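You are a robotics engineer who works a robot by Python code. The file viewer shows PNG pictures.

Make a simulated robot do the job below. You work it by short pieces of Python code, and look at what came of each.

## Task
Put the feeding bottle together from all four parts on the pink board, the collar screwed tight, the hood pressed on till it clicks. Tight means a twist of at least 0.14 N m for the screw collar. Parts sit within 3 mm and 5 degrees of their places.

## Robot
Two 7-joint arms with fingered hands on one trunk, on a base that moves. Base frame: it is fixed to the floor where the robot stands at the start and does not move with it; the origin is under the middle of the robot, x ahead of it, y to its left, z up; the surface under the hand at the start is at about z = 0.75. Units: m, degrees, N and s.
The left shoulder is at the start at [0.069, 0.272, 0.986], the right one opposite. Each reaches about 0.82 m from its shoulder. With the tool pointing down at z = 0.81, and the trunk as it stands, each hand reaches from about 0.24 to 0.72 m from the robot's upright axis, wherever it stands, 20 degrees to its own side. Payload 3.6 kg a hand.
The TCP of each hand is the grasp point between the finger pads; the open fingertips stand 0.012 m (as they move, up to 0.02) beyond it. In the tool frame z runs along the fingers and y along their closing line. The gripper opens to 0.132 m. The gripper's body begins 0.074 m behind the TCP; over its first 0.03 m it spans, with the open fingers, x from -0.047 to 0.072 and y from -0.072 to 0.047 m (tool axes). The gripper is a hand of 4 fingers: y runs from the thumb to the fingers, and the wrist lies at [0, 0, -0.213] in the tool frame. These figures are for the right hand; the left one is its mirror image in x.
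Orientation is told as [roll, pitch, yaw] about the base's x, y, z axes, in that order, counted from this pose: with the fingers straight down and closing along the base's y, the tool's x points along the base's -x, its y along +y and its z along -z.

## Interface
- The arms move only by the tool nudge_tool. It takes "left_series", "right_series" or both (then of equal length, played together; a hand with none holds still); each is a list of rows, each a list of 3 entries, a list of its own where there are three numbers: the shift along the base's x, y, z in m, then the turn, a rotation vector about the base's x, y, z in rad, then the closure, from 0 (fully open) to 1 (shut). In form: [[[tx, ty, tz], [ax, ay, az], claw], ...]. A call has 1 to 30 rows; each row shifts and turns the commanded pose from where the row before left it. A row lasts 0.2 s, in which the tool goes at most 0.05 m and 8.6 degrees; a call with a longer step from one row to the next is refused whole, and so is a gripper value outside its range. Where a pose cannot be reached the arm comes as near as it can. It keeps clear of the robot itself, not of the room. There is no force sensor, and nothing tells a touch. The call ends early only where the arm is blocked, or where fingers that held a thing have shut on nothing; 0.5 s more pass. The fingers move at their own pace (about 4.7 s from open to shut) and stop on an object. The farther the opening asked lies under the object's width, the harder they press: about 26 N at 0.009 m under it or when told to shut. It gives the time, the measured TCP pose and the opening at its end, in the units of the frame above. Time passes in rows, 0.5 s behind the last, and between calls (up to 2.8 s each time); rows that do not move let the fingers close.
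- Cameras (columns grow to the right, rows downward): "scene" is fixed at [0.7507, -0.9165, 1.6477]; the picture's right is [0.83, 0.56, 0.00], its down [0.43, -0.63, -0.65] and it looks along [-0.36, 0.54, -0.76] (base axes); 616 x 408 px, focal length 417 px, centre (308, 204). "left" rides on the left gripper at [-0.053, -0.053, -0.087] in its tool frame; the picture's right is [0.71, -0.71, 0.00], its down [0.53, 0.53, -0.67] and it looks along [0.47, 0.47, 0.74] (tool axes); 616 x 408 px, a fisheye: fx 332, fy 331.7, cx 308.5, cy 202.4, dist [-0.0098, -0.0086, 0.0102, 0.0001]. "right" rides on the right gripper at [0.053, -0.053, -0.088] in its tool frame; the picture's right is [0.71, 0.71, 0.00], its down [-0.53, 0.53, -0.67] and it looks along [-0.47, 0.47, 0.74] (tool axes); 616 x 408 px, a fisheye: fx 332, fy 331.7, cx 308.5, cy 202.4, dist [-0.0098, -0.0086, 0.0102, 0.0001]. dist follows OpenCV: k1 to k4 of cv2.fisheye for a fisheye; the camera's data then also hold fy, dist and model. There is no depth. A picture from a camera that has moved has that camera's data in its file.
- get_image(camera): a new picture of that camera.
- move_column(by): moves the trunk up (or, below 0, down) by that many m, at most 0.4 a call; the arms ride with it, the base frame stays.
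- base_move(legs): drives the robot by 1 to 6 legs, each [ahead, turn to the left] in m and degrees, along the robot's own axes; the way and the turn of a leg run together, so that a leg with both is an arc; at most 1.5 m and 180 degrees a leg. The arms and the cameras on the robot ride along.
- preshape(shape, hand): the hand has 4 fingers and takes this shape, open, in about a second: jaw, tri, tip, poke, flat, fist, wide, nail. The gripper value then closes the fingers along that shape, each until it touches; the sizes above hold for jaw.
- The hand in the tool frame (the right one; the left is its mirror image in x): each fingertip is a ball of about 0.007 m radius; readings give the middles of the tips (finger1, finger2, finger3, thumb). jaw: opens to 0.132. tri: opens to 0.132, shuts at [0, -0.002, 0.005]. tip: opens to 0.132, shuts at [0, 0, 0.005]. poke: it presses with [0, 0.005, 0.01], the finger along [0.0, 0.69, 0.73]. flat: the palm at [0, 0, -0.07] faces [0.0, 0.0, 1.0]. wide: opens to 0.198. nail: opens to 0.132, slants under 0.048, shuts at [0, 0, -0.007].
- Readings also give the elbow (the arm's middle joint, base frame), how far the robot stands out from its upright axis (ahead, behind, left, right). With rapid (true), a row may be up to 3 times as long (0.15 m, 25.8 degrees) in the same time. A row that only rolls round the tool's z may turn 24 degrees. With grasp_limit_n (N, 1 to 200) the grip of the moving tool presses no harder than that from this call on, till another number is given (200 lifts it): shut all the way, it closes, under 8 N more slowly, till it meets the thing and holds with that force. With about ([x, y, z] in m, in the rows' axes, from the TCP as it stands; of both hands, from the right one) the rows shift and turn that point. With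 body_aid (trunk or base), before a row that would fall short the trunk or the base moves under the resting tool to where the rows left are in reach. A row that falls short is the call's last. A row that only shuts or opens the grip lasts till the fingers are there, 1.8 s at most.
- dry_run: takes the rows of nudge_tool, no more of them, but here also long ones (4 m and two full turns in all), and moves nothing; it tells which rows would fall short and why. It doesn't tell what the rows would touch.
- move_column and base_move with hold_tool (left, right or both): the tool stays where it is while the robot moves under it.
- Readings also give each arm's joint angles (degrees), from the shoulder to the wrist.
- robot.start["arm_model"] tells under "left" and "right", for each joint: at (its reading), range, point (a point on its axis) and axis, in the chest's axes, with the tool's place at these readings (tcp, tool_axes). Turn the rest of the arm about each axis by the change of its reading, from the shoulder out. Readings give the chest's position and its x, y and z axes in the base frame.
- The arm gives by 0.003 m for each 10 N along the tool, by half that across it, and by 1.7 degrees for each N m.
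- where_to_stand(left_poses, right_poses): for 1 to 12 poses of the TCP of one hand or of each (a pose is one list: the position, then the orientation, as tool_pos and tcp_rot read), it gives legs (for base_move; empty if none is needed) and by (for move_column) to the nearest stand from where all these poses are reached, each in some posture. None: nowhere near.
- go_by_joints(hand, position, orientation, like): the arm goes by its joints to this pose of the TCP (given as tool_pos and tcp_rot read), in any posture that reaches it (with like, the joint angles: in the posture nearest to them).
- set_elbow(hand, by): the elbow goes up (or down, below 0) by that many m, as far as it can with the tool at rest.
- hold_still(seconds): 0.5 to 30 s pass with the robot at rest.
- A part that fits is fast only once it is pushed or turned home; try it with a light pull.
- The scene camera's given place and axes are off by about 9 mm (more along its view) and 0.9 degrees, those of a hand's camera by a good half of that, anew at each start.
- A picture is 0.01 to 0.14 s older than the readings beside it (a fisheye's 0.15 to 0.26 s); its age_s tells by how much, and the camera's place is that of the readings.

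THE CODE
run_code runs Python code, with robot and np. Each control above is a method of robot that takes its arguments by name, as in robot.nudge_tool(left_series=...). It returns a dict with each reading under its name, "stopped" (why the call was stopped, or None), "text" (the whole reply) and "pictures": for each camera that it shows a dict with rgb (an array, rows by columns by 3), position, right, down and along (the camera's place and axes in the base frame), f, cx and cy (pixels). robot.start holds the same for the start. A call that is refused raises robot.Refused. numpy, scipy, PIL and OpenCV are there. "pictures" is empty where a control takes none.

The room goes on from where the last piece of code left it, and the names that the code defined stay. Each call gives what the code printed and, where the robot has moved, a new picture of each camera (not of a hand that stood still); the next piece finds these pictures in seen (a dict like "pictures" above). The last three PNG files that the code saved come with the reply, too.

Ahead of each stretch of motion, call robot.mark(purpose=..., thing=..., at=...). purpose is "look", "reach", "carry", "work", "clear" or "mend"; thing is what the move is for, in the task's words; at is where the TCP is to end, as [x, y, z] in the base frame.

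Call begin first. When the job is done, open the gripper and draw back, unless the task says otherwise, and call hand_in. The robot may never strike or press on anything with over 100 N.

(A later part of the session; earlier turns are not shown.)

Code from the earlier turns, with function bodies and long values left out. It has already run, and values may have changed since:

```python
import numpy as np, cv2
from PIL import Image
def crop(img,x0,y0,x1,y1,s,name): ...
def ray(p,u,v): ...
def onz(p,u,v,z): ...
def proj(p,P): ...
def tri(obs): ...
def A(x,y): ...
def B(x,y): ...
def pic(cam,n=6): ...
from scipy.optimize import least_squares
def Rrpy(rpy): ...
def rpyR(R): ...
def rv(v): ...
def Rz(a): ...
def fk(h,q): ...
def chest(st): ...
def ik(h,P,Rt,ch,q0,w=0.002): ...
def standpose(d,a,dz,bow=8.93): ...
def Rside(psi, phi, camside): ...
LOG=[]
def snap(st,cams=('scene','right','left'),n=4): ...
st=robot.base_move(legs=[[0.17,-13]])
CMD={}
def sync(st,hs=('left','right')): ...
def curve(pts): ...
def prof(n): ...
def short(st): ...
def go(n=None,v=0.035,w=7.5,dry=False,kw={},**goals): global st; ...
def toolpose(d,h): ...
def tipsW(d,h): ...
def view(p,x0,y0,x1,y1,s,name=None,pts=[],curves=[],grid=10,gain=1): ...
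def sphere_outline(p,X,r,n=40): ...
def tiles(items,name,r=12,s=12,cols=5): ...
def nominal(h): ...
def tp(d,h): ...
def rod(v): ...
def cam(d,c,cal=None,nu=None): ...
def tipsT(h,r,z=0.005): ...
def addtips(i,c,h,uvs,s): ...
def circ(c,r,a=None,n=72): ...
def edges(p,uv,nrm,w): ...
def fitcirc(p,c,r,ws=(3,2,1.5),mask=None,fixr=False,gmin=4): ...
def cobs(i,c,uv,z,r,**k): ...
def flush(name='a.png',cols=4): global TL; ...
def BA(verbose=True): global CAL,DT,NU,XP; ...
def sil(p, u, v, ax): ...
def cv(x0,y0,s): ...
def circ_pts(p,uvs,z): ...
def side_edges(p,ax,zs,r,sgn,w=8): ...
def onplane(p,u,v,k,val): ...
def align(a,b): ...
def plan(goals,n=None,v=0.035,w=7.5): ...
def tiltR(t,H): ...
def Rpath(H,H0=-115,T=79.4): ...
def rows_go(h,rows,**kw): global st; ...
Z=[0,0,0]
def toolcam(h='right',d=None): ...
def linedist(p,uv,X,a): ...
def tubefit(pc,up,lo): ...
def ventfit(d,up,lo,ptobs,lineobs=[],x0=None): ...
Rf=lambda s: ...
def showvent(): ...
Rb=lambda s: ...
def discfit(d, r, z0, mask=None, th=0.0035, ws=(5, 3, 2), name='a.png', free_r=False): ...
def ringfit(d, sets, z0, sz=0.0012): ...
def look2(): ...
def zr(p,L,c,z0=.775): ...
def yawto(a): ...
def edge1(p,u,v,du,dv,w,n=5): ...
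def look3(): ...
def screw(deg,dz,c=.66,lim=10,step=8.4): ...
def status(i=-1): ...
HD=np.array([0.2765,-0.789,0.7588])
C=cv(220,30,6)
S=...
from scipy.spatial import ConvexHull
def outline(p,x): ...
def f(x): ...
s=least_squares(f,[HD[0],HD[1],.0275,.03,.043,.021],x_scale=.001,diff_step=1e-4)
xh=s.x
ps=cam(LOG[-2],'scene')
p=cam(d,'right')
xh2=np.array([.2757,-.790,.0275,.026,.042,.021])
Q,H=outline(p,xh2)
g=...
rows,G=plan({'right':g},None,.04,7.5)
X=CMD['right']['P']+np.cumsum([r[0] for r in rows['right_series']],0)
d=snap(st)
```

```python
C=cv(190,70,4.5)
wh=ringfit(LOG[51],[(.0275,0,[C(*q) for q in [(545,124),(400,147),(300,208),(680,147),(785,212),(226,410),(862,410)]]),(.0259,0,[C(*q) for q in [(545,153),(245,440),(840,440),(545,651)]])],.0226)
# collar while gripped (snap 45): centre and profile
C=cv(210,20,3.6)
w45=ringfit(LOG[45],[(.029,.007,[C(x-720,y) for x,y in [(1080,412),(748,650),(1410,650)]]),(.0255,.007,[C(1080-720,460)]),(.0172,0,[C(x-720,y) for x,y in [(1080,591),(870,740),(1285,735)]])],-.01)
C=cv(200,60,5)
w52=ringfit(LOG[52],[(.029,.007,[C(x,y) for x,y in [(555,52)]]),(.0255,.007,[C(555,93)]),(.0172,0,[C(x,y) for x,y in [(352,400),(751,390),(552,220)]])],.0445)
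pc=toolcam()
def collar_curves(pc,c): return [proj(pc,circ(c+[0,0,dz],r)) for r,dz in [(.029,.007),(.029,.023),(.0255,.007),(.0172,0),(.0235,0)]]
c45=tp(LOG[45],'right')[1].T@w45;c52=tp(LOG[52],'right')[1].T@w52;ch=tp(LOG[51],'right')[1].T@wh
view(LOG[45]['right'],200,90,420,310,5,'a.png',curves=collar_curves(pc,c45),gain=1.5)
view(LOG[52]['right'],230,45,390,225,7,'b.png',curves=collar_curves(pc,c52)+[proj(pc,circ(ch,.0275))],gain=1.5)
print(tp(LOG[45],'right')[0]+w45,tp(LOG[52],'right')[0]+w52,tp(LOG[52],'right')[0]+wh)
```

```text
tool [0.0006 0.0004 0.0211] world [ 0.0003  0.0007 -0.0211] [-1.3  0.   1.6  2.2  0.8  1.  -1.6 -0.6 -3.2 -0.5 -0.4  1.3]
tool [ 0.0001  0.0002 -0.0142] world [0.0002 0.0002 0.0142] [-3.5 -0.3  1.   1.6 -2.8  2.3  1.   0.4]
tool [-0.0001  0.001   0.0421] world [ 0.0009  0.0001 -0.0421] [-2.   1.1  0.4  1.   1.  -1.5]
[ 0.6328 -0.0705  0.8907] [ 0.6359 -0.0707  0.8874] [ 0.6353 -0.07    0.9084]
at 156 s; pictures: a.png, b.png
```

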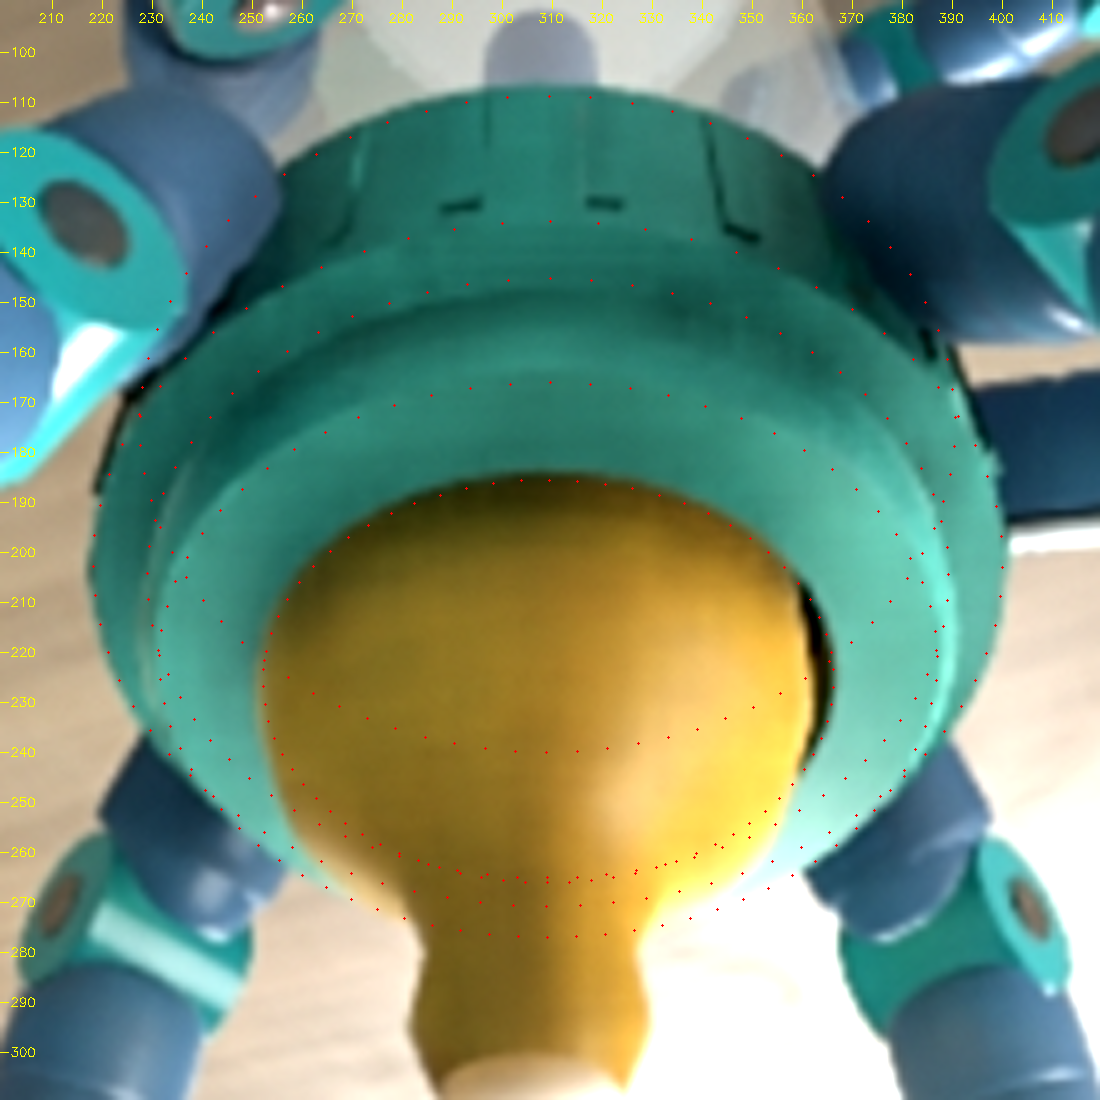

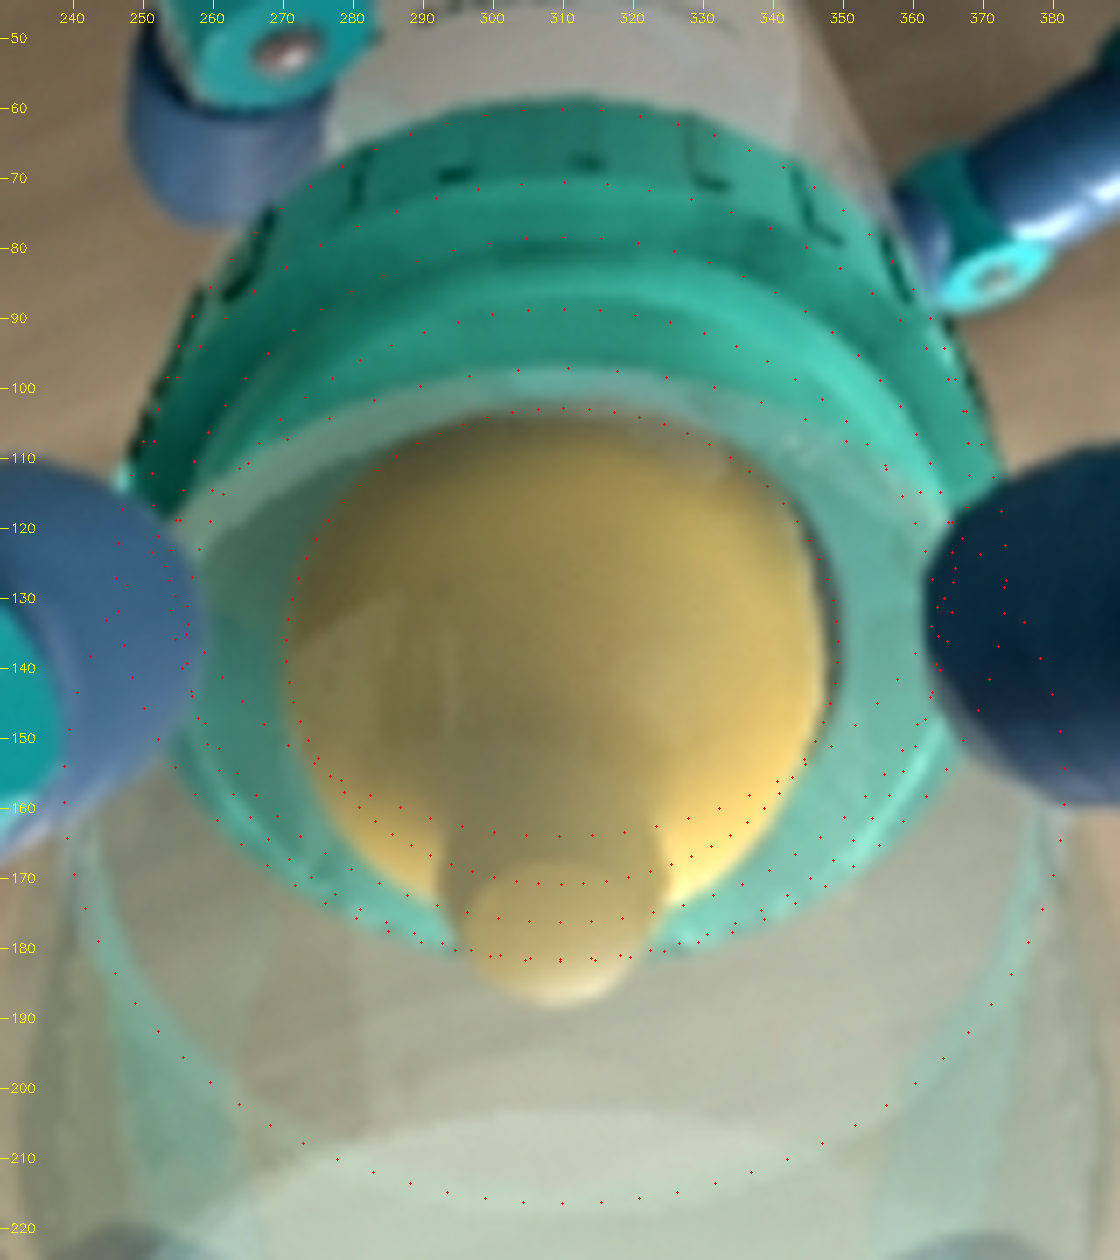

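```python
go(right=dict(P=[0.6344,-0.0712,0.9125]),v=.008,kw=dict(grasp_limit_n=12));d=snap(st);look2()
z=tp(d,'right')[0][2]-.8885
view(d['right'],220,60,400,240,6,'a.png',curves=collar_curves(pc,np.array([ch[0],ch[1],z]))[:4],gain=1.5)
```

```text
stopped None clock 157.5
left [0.6354, -0.0645, 0.8082] [-73.5, 43.2, 11.7] w 0.0771 cmd [ 0.6344 -0.0649  0.806 ] 
  q [53.5, 37.4, -63.7, 78.1, -30.1, 32.2, -49.7] elb [0.4595, 0.3656, 0.9272] 
  tips [[-0.0439, -0.0002, 0.0057], [0.0001, 0.0431, 0.0056], [0.0428, 0.0002, 0.005], [-0.0004, -0.0484, 0.0049]]
right [0.635, -0.071, 0.9116] [-0.2, 0.3, -89.7] w 0.0523 cmd [ 0.6344 -0.0712  0.9125] 
  q [96.3, 16.6, -69.6, 59.1, 90.5, -93.7, 52.9] elb [0.4387, -0.2848, 1.105] 
  tips [[0.0326, 0.0, 0.0039], [0.0, 0.0316, 0.0051], [-0.0305, 0.0005, 0.0034], [0.0001, -0.0304, 0.0048]]
53 [ 0.6344 -0.0703  0.912 ]
at 157 s; pictures: scene, right, b.png, c.png, a.png
```

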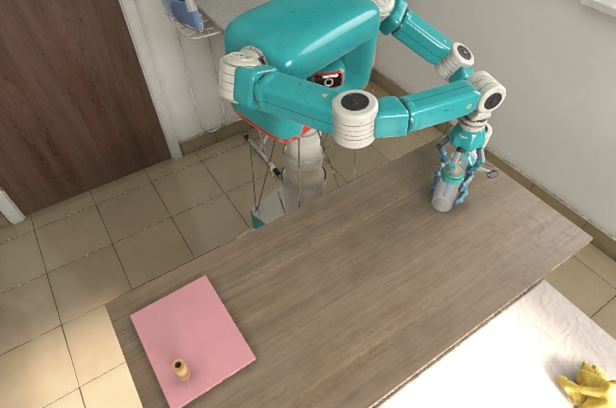

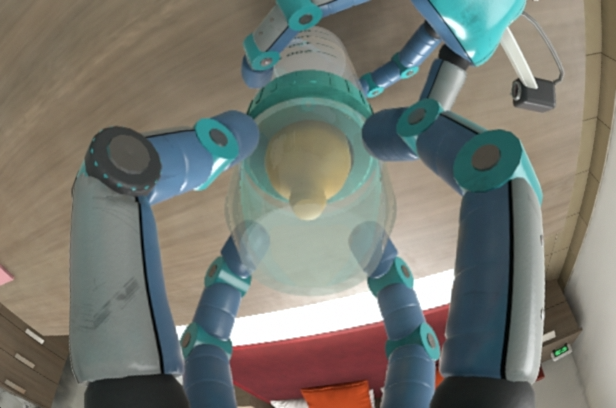

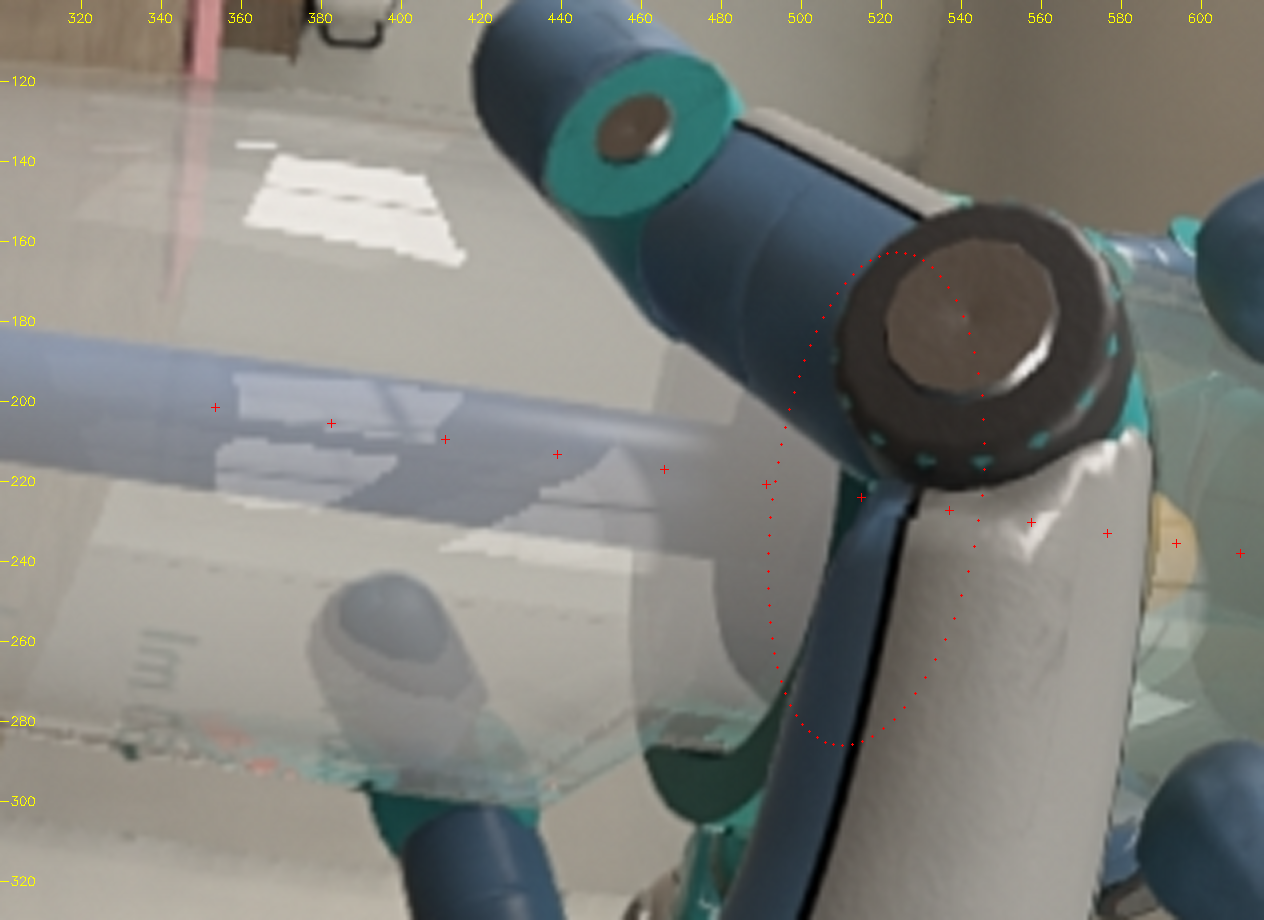

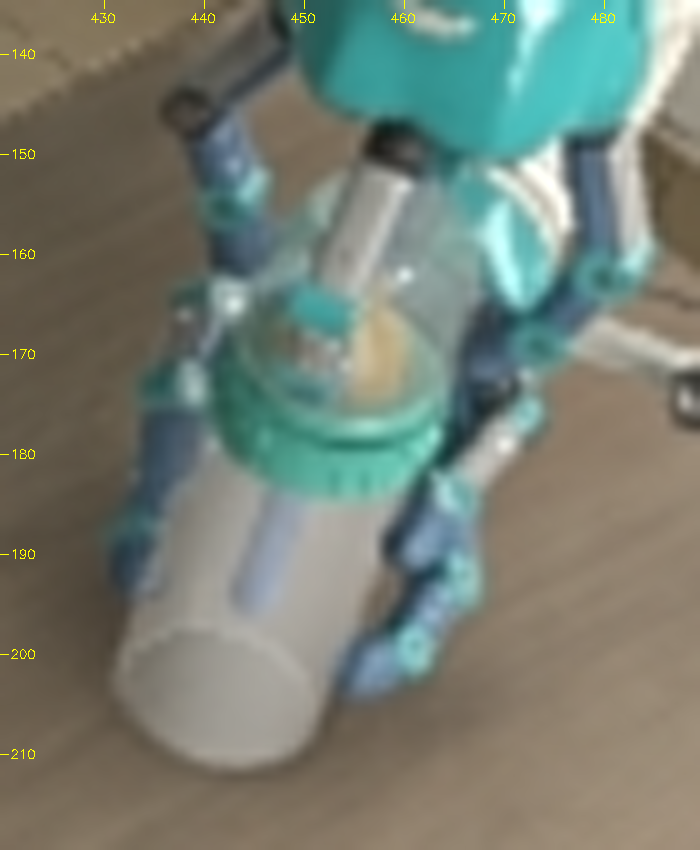

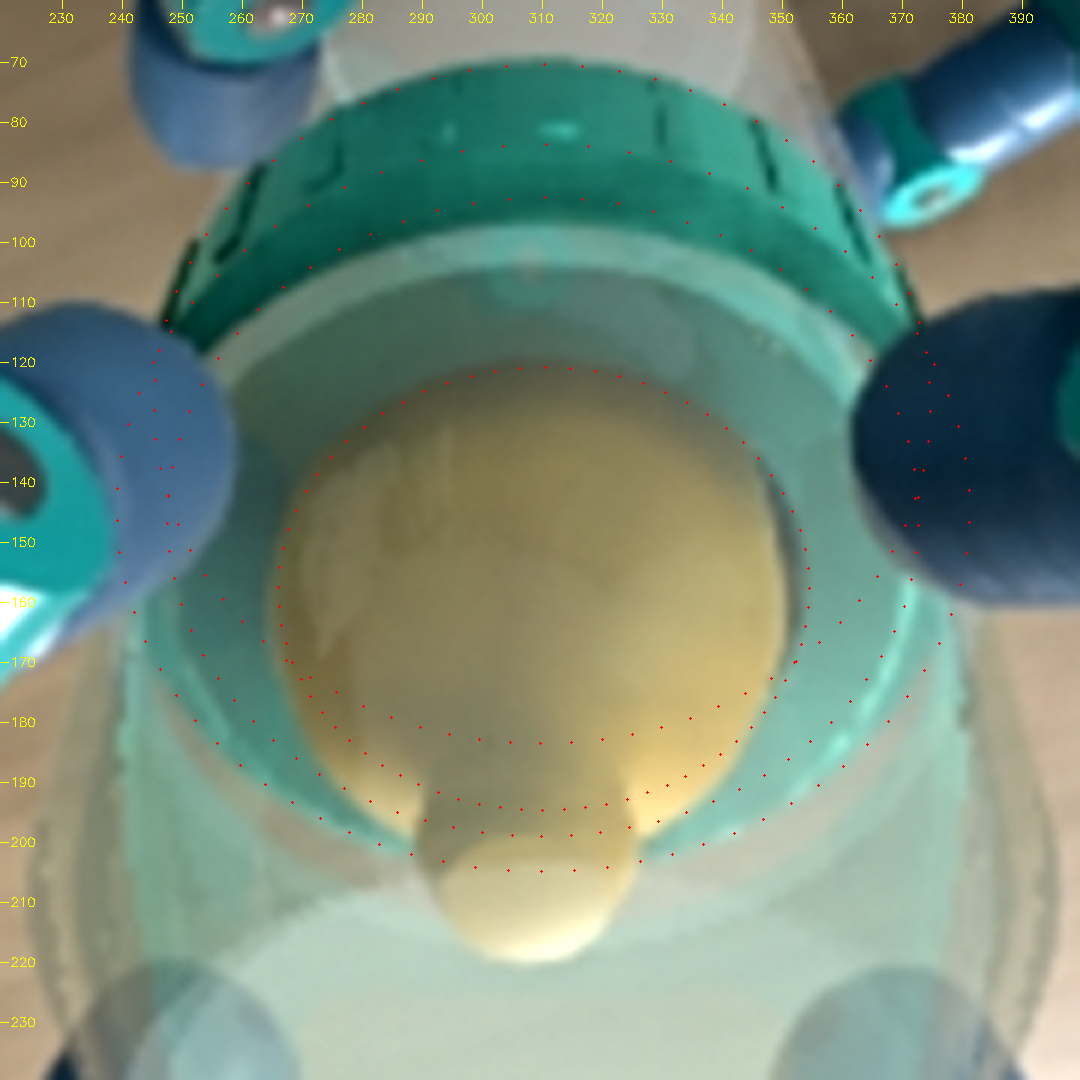

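```python
robot.mark(purpose="work",thing="hood",at=[0.634,-0.0715,0.902])
rows=[[[-.00035,-.00035,-.001],Z,.69]]+[[[0,0,-.002],Z,.69]]*7
rows_go('right',rows,grasp_limit_n=16);d=snap(st);look2()
def look4():
    i=len(LOG)-1
    Image.fromarray(np.hstack([view(LOG[k]['right'],215,55,405,310,4,grid=20,gain=1.4) for k in (i-1,i)])).save('a.png')
    Image.fromarray(np.hstack([view(LOG[k]['scene'],425,135,485,215,11) for k in (i-1,i)])).save('c.png')
    Image.fromarray(np.hstack([view(LOG[k]['left'],440,120,616,350,4,grid=20) for k in (i-1,i)])).save('b.png')
look4()
```

```text
stopped None clock 159.6
left [0.6351, -0.0647, 0.8082] [-73.5, 43.1, 11.7] w 0.0771 cmd [ 0.6344 -0.0649  0.806 ] 
  q [53.5, 37.3, -63.7, 78.0, -30.1, 32.1, -49.7] elb [0.4595, 0.3656, 0.9272] 
  tips [[-0.0439, -0.0002, 0.0057], [0.0001, 0.0431, 0.0056], [0.0428, 0.0002, 0.005], [-0.0004, -0.0484, 0.0049]]
right [0.6365, -0.0703, 0.9032] [0.1, 0.4, -89.7] w 0.052 cmd [ 0.6341 -0.0716  0.8975] 
  q [95.1, 16.7, -69.8, 59.8, 89.6, -92.8, 53.2] elb [0.441, -0.2875, 1.099] 
  tips [[0.0326, 0.0, 0.0039], [0.0005, 0.0313, 0.004], [-0.0305, 0.0005, 0.0034], [-0.0005, -0.031, 0.0045]]
54 [ 0.635  -0.0704  0.9029]
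at 160 s; pictures: scene, right, a.png, c.png, b.png
```

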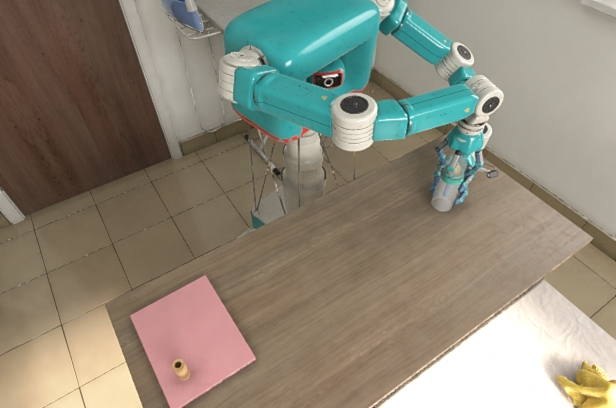

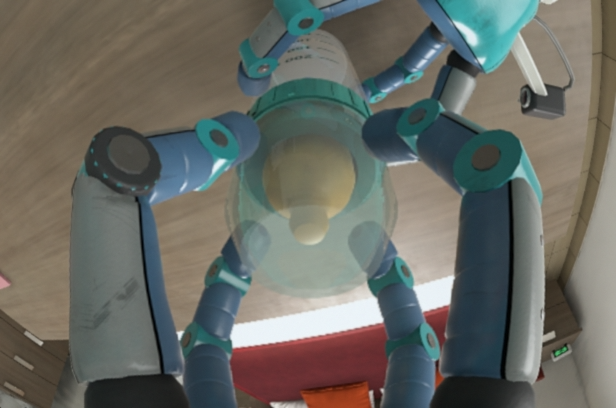

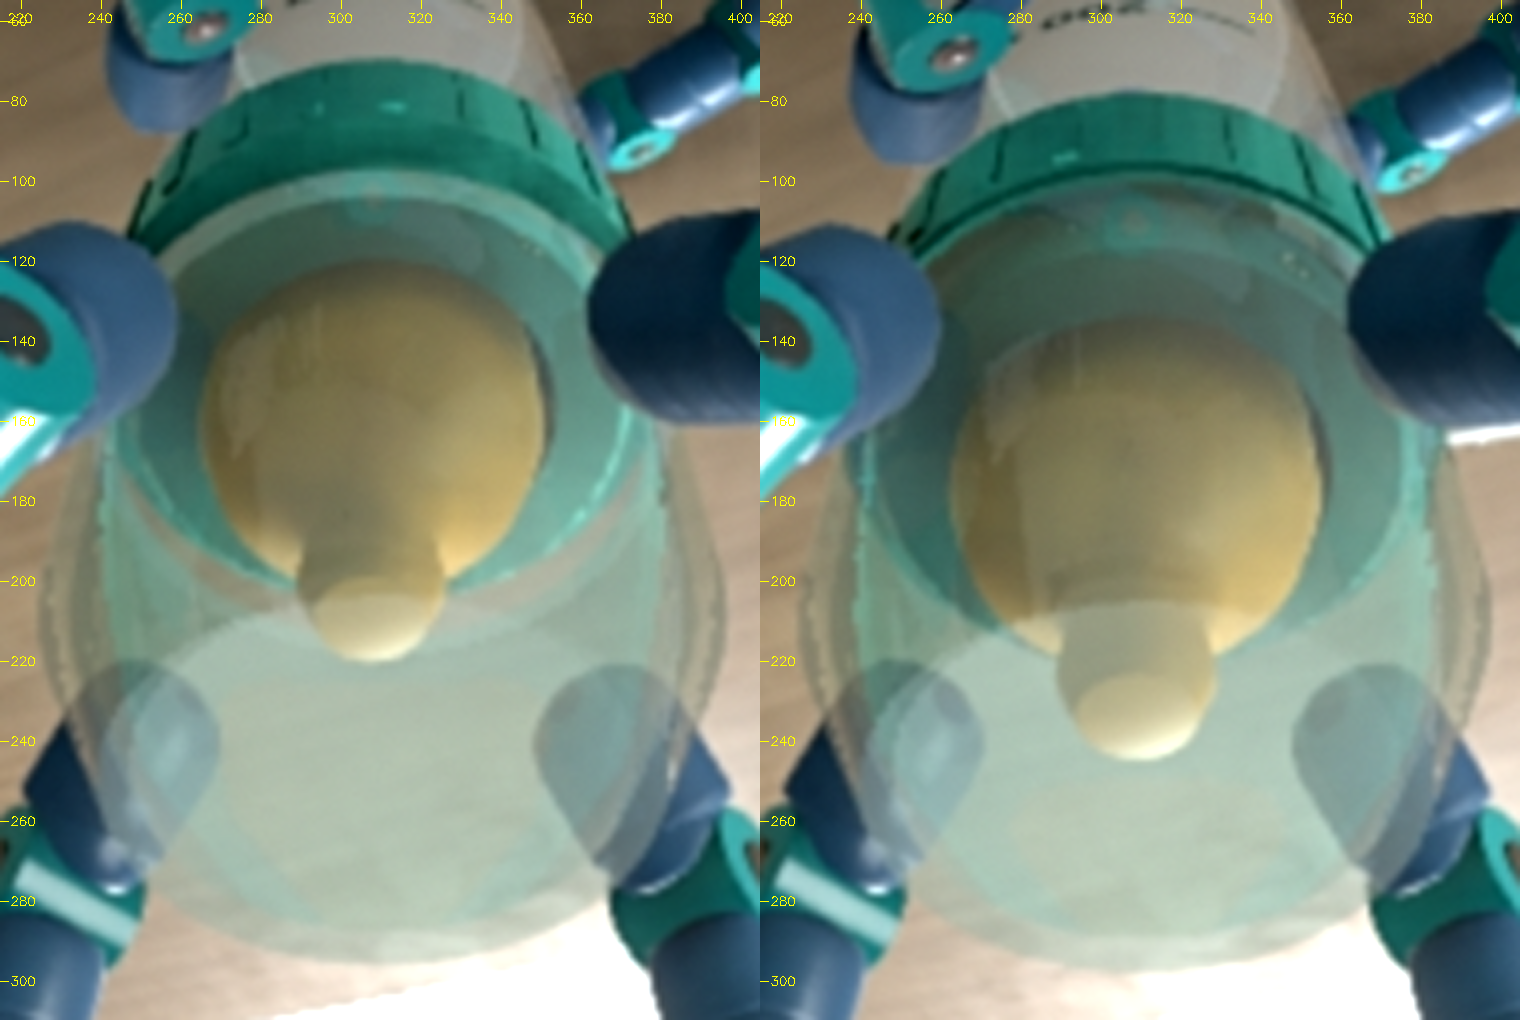

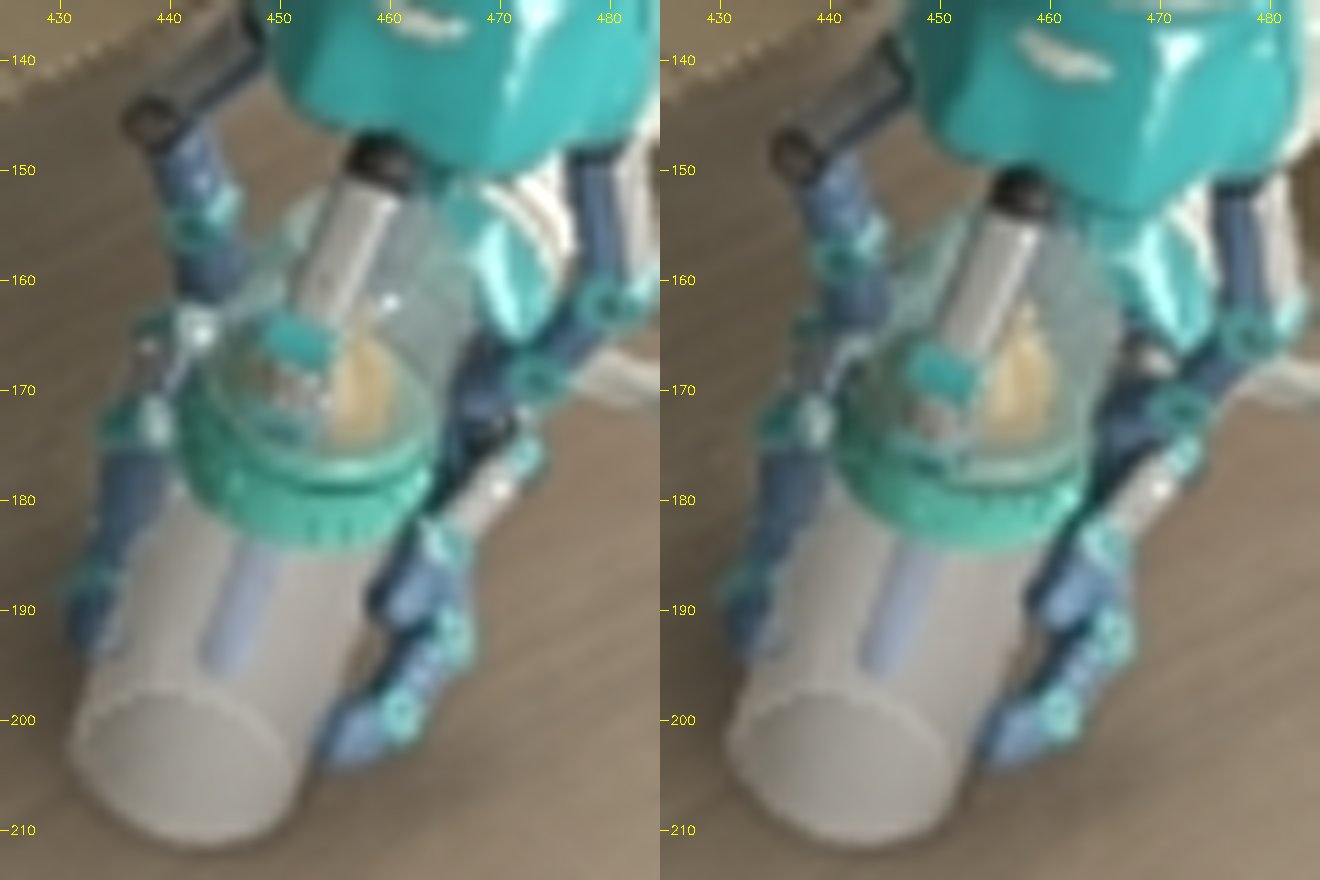

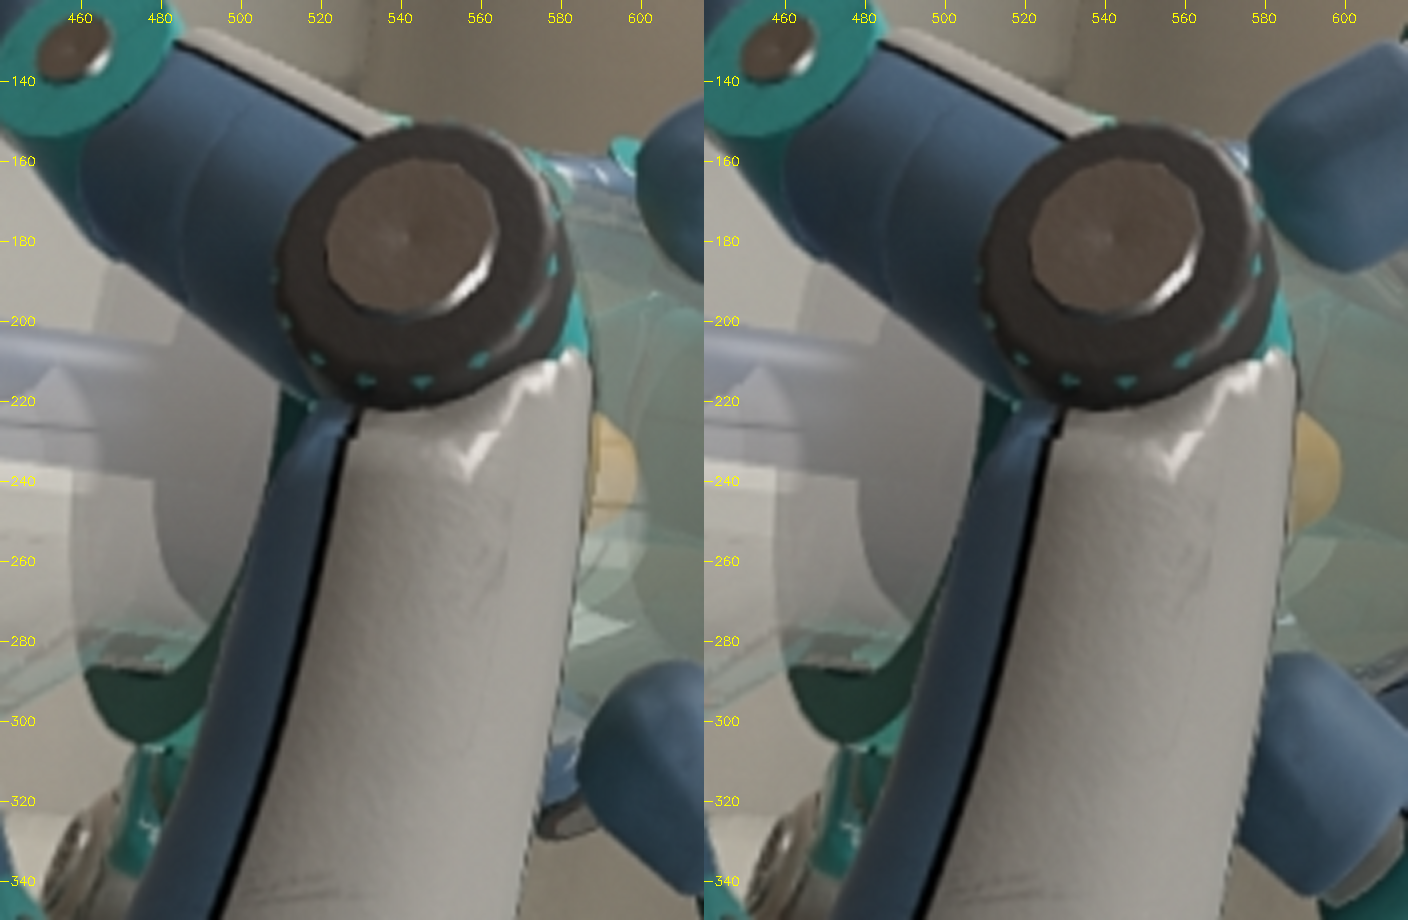

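```python
d=LOG[-1];z=tp(d,'right')[0][2]-.8885;print(z)
cur=collar_curves(pc,np.array([ch[0],ch[1],z]))
Image.fromarray(np.vstack([view(d['right'],240,70,380,135,9,gain=2),view(d['right'],240,70,380,135,9,gain=2,curves=[cur[0],cur[1],proj(pc,circ([ch[0],ch[1],z+.007],.0275))])])).save('a.png')
for k in (51,53,54): print(k,np.round(LOG[k]['right']['rgb'][88:112,303:317].mean((1,2))))
print(proj(pc,[[ch[0]+r*.7071,ch[1]-r*.7071,z+.007-g] for r,g in [(.029,0),(.0275,0),(.0275,.001),(.0275,.002)]]))
```

```text
0.014447917792469789
51 [117. 117. 117. 116. 115. 115. 114. 114. 115. 119. 125. 126. 125. 124.
 124. 123. 117. 110. 110. 110. 110. 110. 109. 110.]
53 [ 83.  82.  81.  78.  76.  75.  76.  80.  88. 103. 121. 125. 127. 128.
 129. 124. 111. 101.  99.  99.  99.  99.  98.  95.]
54 [ 86.  86.  86.  86.  86.  88.  86.  75.  68.  74.  86.  90.  87.  84.
  84.  85.  89.  93.  97.  98. 100. 102. 104. 106.]
[[310.6647  92.7595]
 [310.641   96.7911]
 [310.6601  97.9109]
 [310.6795  99.0491]]
at 160 s; pictures: a.png
```

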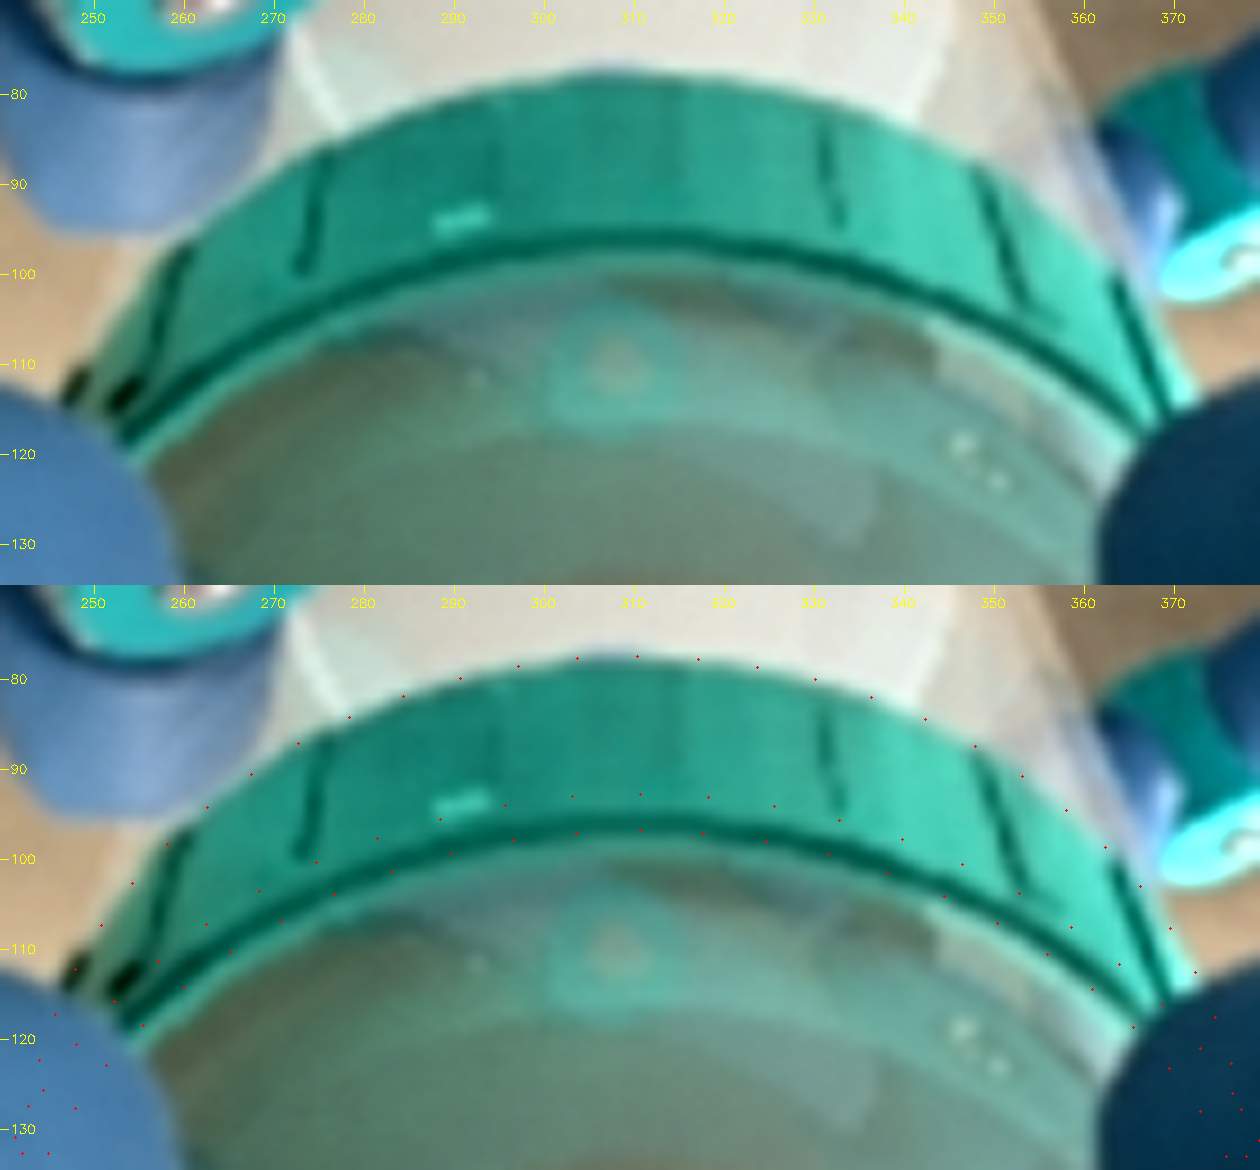

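```python
rows_go('right',[[[0,0,-.002],Z,.69]]*2,grasp_limit_n=18);d=snap(st);print(tp(d,'right')[0]);look4()
for k in (54,55): print(k,np.round(LOG[k]['right']['rgb'][88:112,303:317].mean((1,2))))
```

```text
stopped None clock 160.5
left [0.6351, -0.0646, 0.8082] [-73.6, 43.1, 11.7] w 0.0769 cmd [ 0.6344 -0.0649  0.806 ] 
  q [53.5, 37.3, -63.7, 77.9, -30.1, 32.1, -49.7] elb [0.4595, 0.3656, 0.9272] 
  tips [[-0.0439, -0.0002, 0.0057], [0.0001, 0.0431, 0.0056], [0.0428, 0.0002, 0.005], [-0.0004, -0.0484, 0.0049]]
right [0.6345, -0.0709, 0.9013] [0.2, 0.5, -89.7] w 0.0523 cmd [ 0.6341 -0.0716  0.8935] 
  q [95.0, 16.7, -69.8, 59.8, 89.5, -92.6, 53.2] elb [0.4406, -0.2829, 1.0992] 
  tips [[0.0326, 0.0, 0.0039], [0.0005, 0.0313, 0.004], [-0.0305, -0.0002, 0.0037], [-0.0005, -0.031, 0.0045]]
[ 0.6337 -0.0706  0.9019]
54 [ 86.  86.  86.  86.  86.  88.  86.  75.  68.  74.  86.  90.  87.  84.
  84.  85.  89.  93.  97.  98. 100. 102. 104. 106.]
55 [ 86.  87.  87.  85.  83.  84.  86.  84.  72.  63.  67.  83.  88.  85.
  82.  81.  83.  87.  93.  96.  99. 100. 101. 103.]
at 160 s; pictures: scene, a.png, c.png, b.png
```

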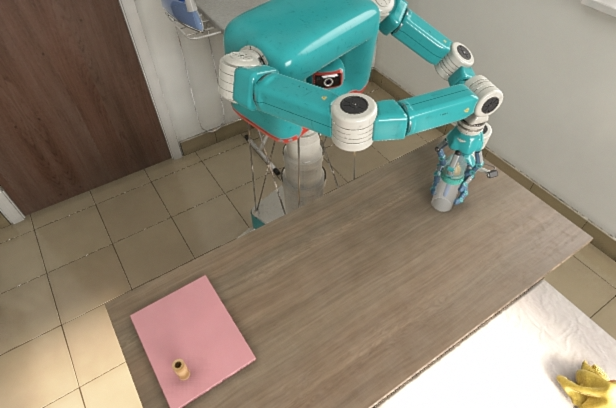

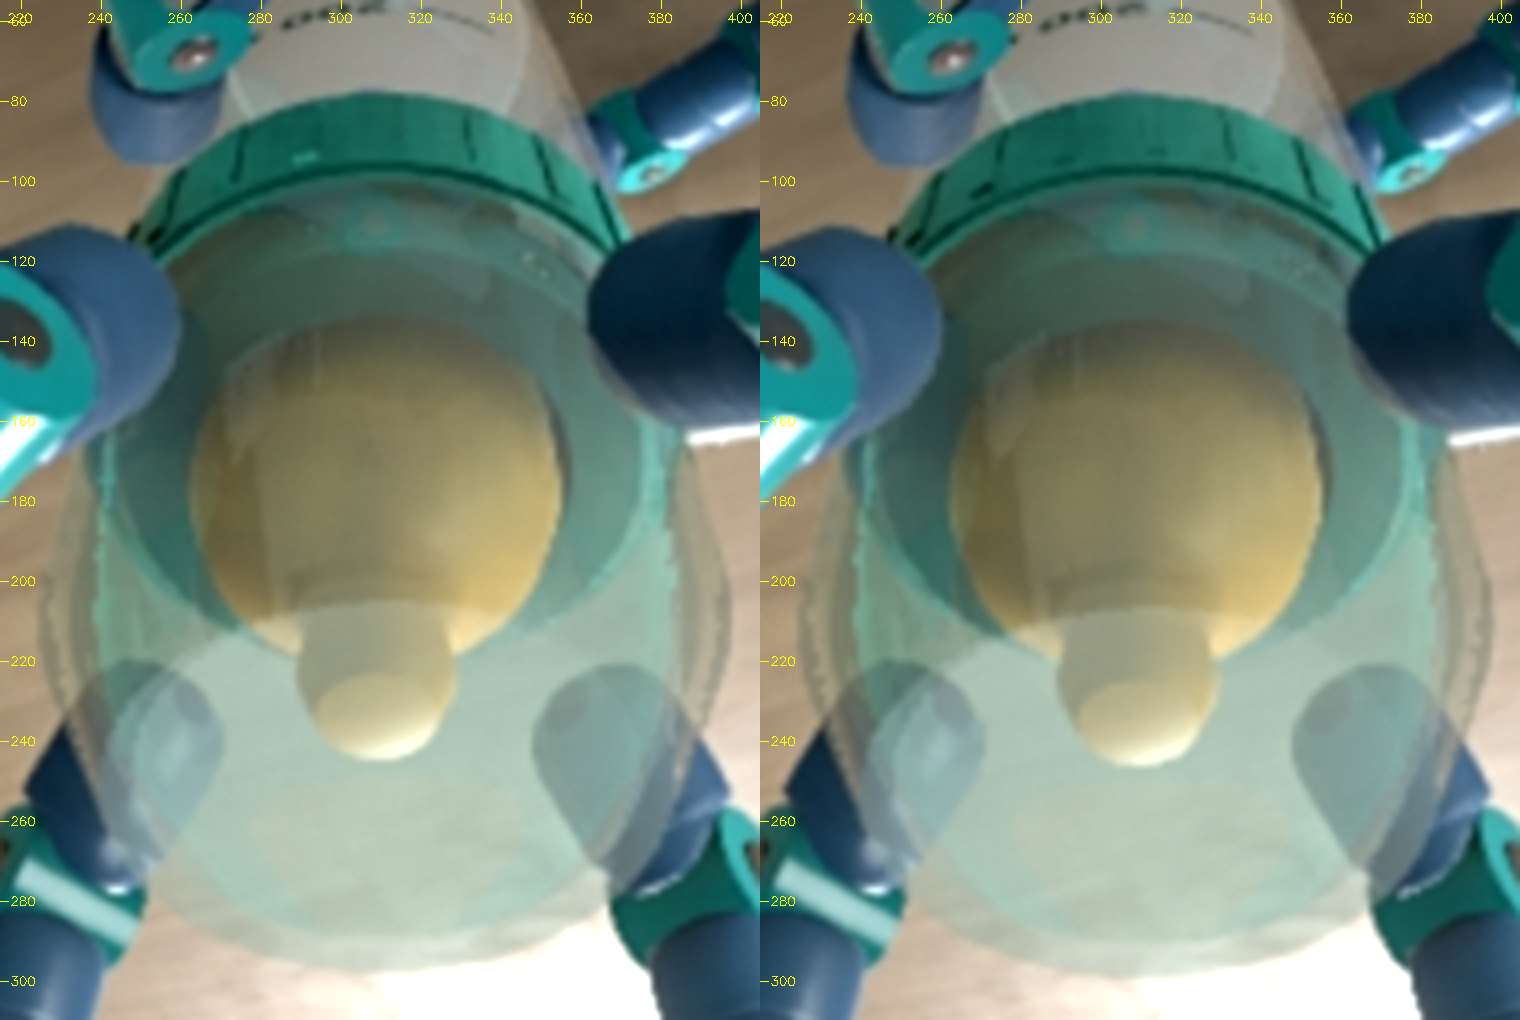

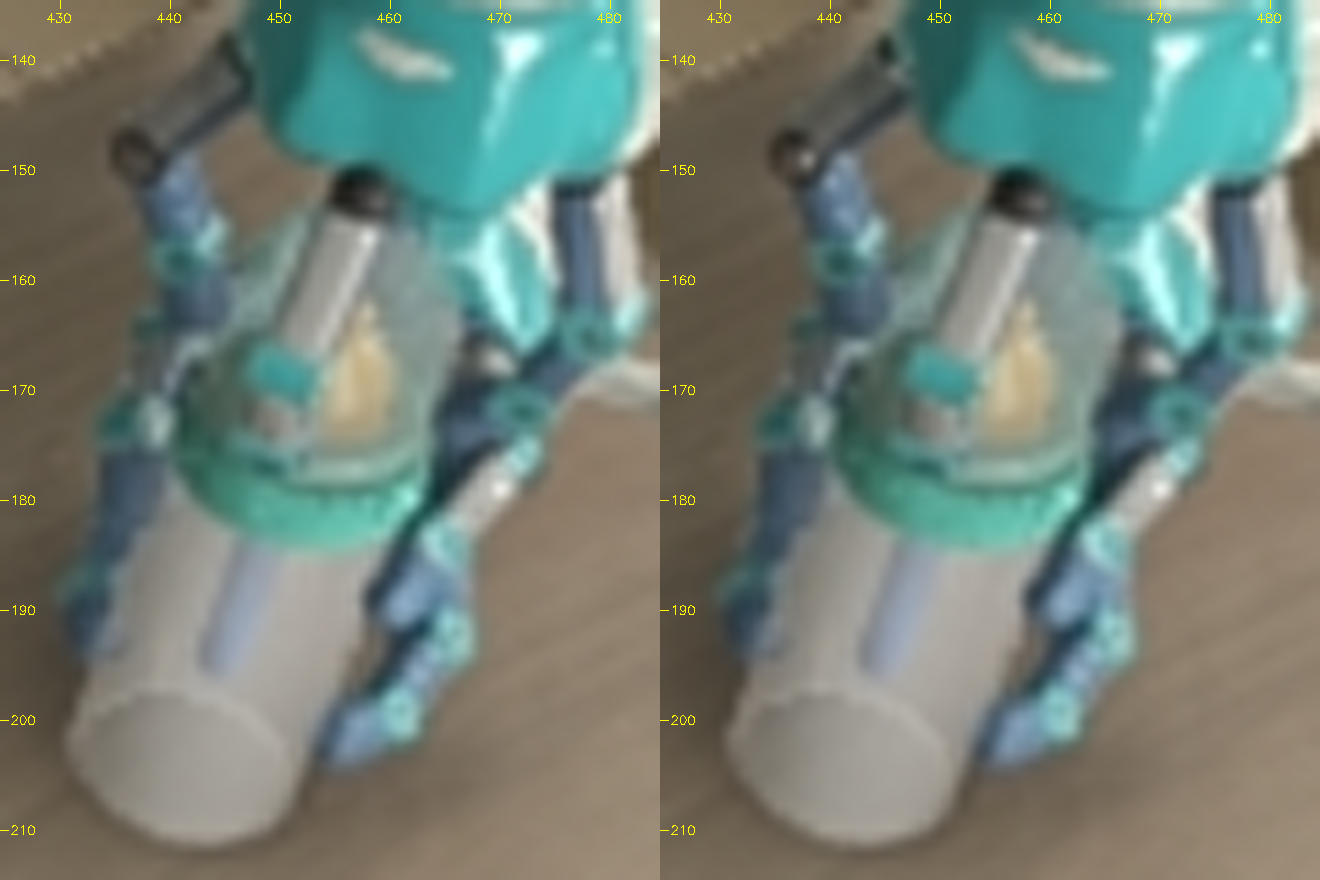

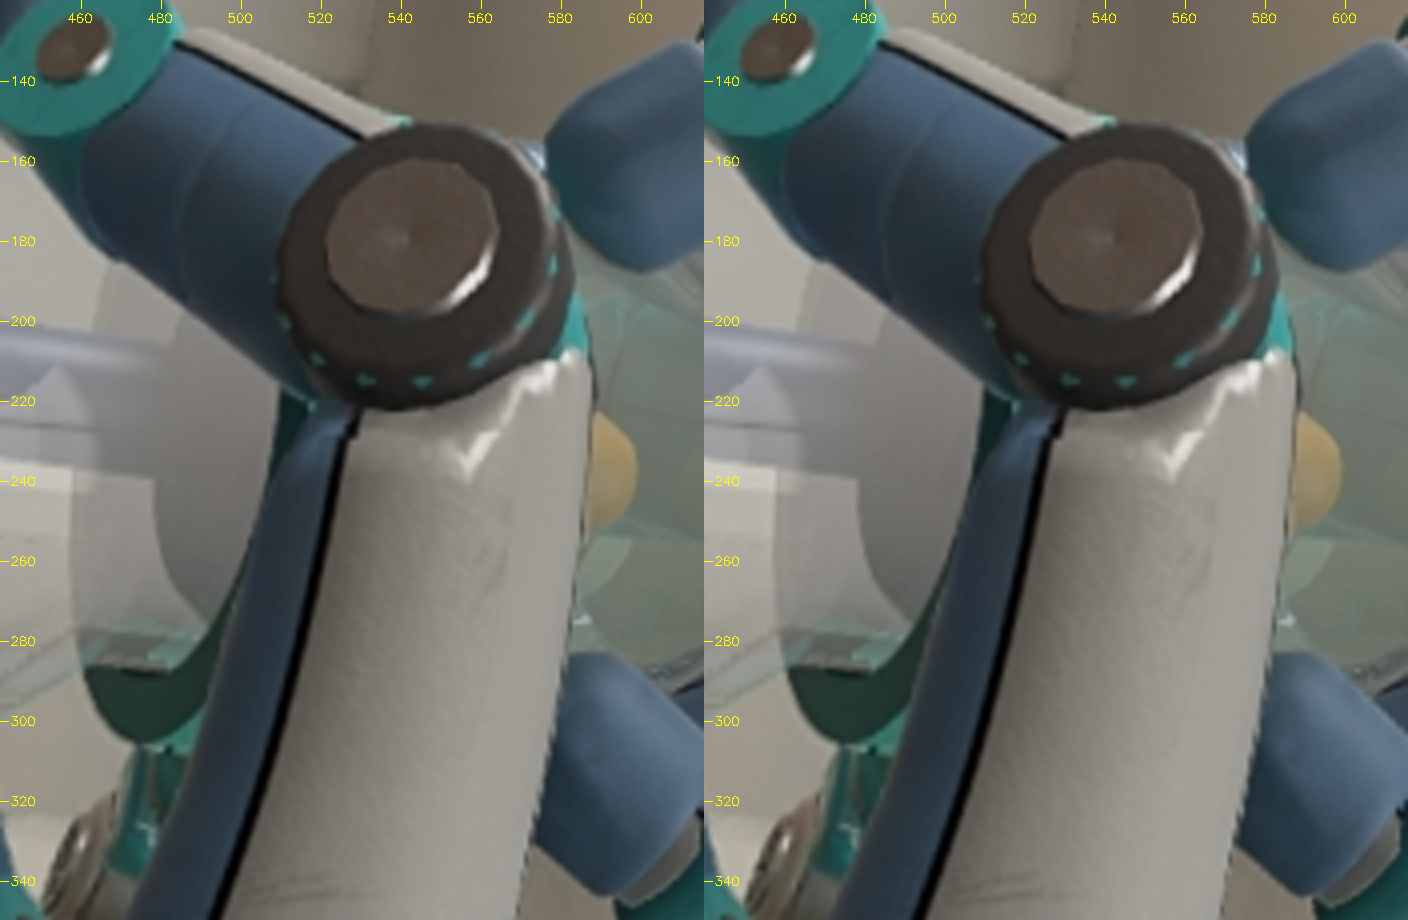

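```python
robot.mark(purpose="work",thing="hood",at=[0.634,-0.0715,0.906])
rows_go('right',[[[0,0,.004],Z,.69]]*2+[[[0,0,.003],Z,.69],[[0,0,.0015],Z,.69]],grasp_limit_n=16);d=snap(st);print(tp(d,'right')[0],tp(d,'left')[0],tp(LOG[-2],'left')[0]);look4()
for k in (54,55,56):
    print(k,np.round(LOG[k]['right']['rgb'][88:112,303:317].mean((1,2))))
    a=LOG[k]['right']['rgb'][195:255,305:315,].astype(float).mean((1,2));g=np.diff(a)
    def pk(g,lo,hi):
        j=g[lo:hi].argmax()+lo;return 195.5+j+.5*(g[j-1]-g[j+1])/(g[j-1]-2*g[j]+g[j+1])
    print('hood top edge %.2f nipple %.2f'%(pk(g,2,18),pk(-g,30,57)))
```

```text
stopped None clock 161.8
left [0.6351, -0.0651, 0.8083] [-73.4, 43.1, 11.7] w 0.0767 cmd [ 0.6344 -0.0649  0.806 ] 
  q [53.5, 37.4, -63.7, 78.2, -30.2, 32.0, -49.6] elb [0.459, 0.3638, 0.9275] 
  tips [[-0.0439, -0.0002, 0.0057], [0.0001, 0.0431, 0.0056], [0.0428, 0.0002, 0.005], [-0.0004, -0.0484, 0.0049]]
right [0.6344, -0.0708, 0.9036] [-0.1, 0.3, -89.8] w 0.0523 cmd [ 0.6341 -0.0716  0.906 ] 
  q [95.2, 16.8, -69.6, 59.9, 89.6, -93.2, 53.3] elb [0.4417, -0.2879, 1.101] 
  tips [[0.0326, 0.0, 0.0039], [0.0005, 0.0313, 0.004], [-0.0305, -0.0002, 0.0037], [-0.0005, -0.031, 0.0045]]
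[ 0.6341 -0.0714  0.9034] [ 0.6342 -0.0646  0.8077] [ 0.6342 -0.0641  0.8076]
54 [ 86.  86.  86.  86.  86.  88.  86.  75.  68.  74.  86.  90.  87.  84.
  84.  85.  89.  93.  97.  98. 100. 102. 104. 106.]
hood top edge 204.61 nipple 244.37
55 [ 86.  87.  87.  85.  83.  84.  86.  84.  72.  63.  67.  83.  88.  85.
  82.  81.  83.  87.  93.  96.  99. 100. 101. 103.]
hood top edge 206.18 nipple 245.80
56 [ 87.  87.  85.  83.  86.  87.  82.  70.  72.  92. 114. 114. 111. 110.
 111. 109. 102.  96.  97. 100. 101. 103. 105. 106.]
hood top edge 202.67 nipple 242.15
at 162 s; pictures: scene, a.png, c.png, b.png
```

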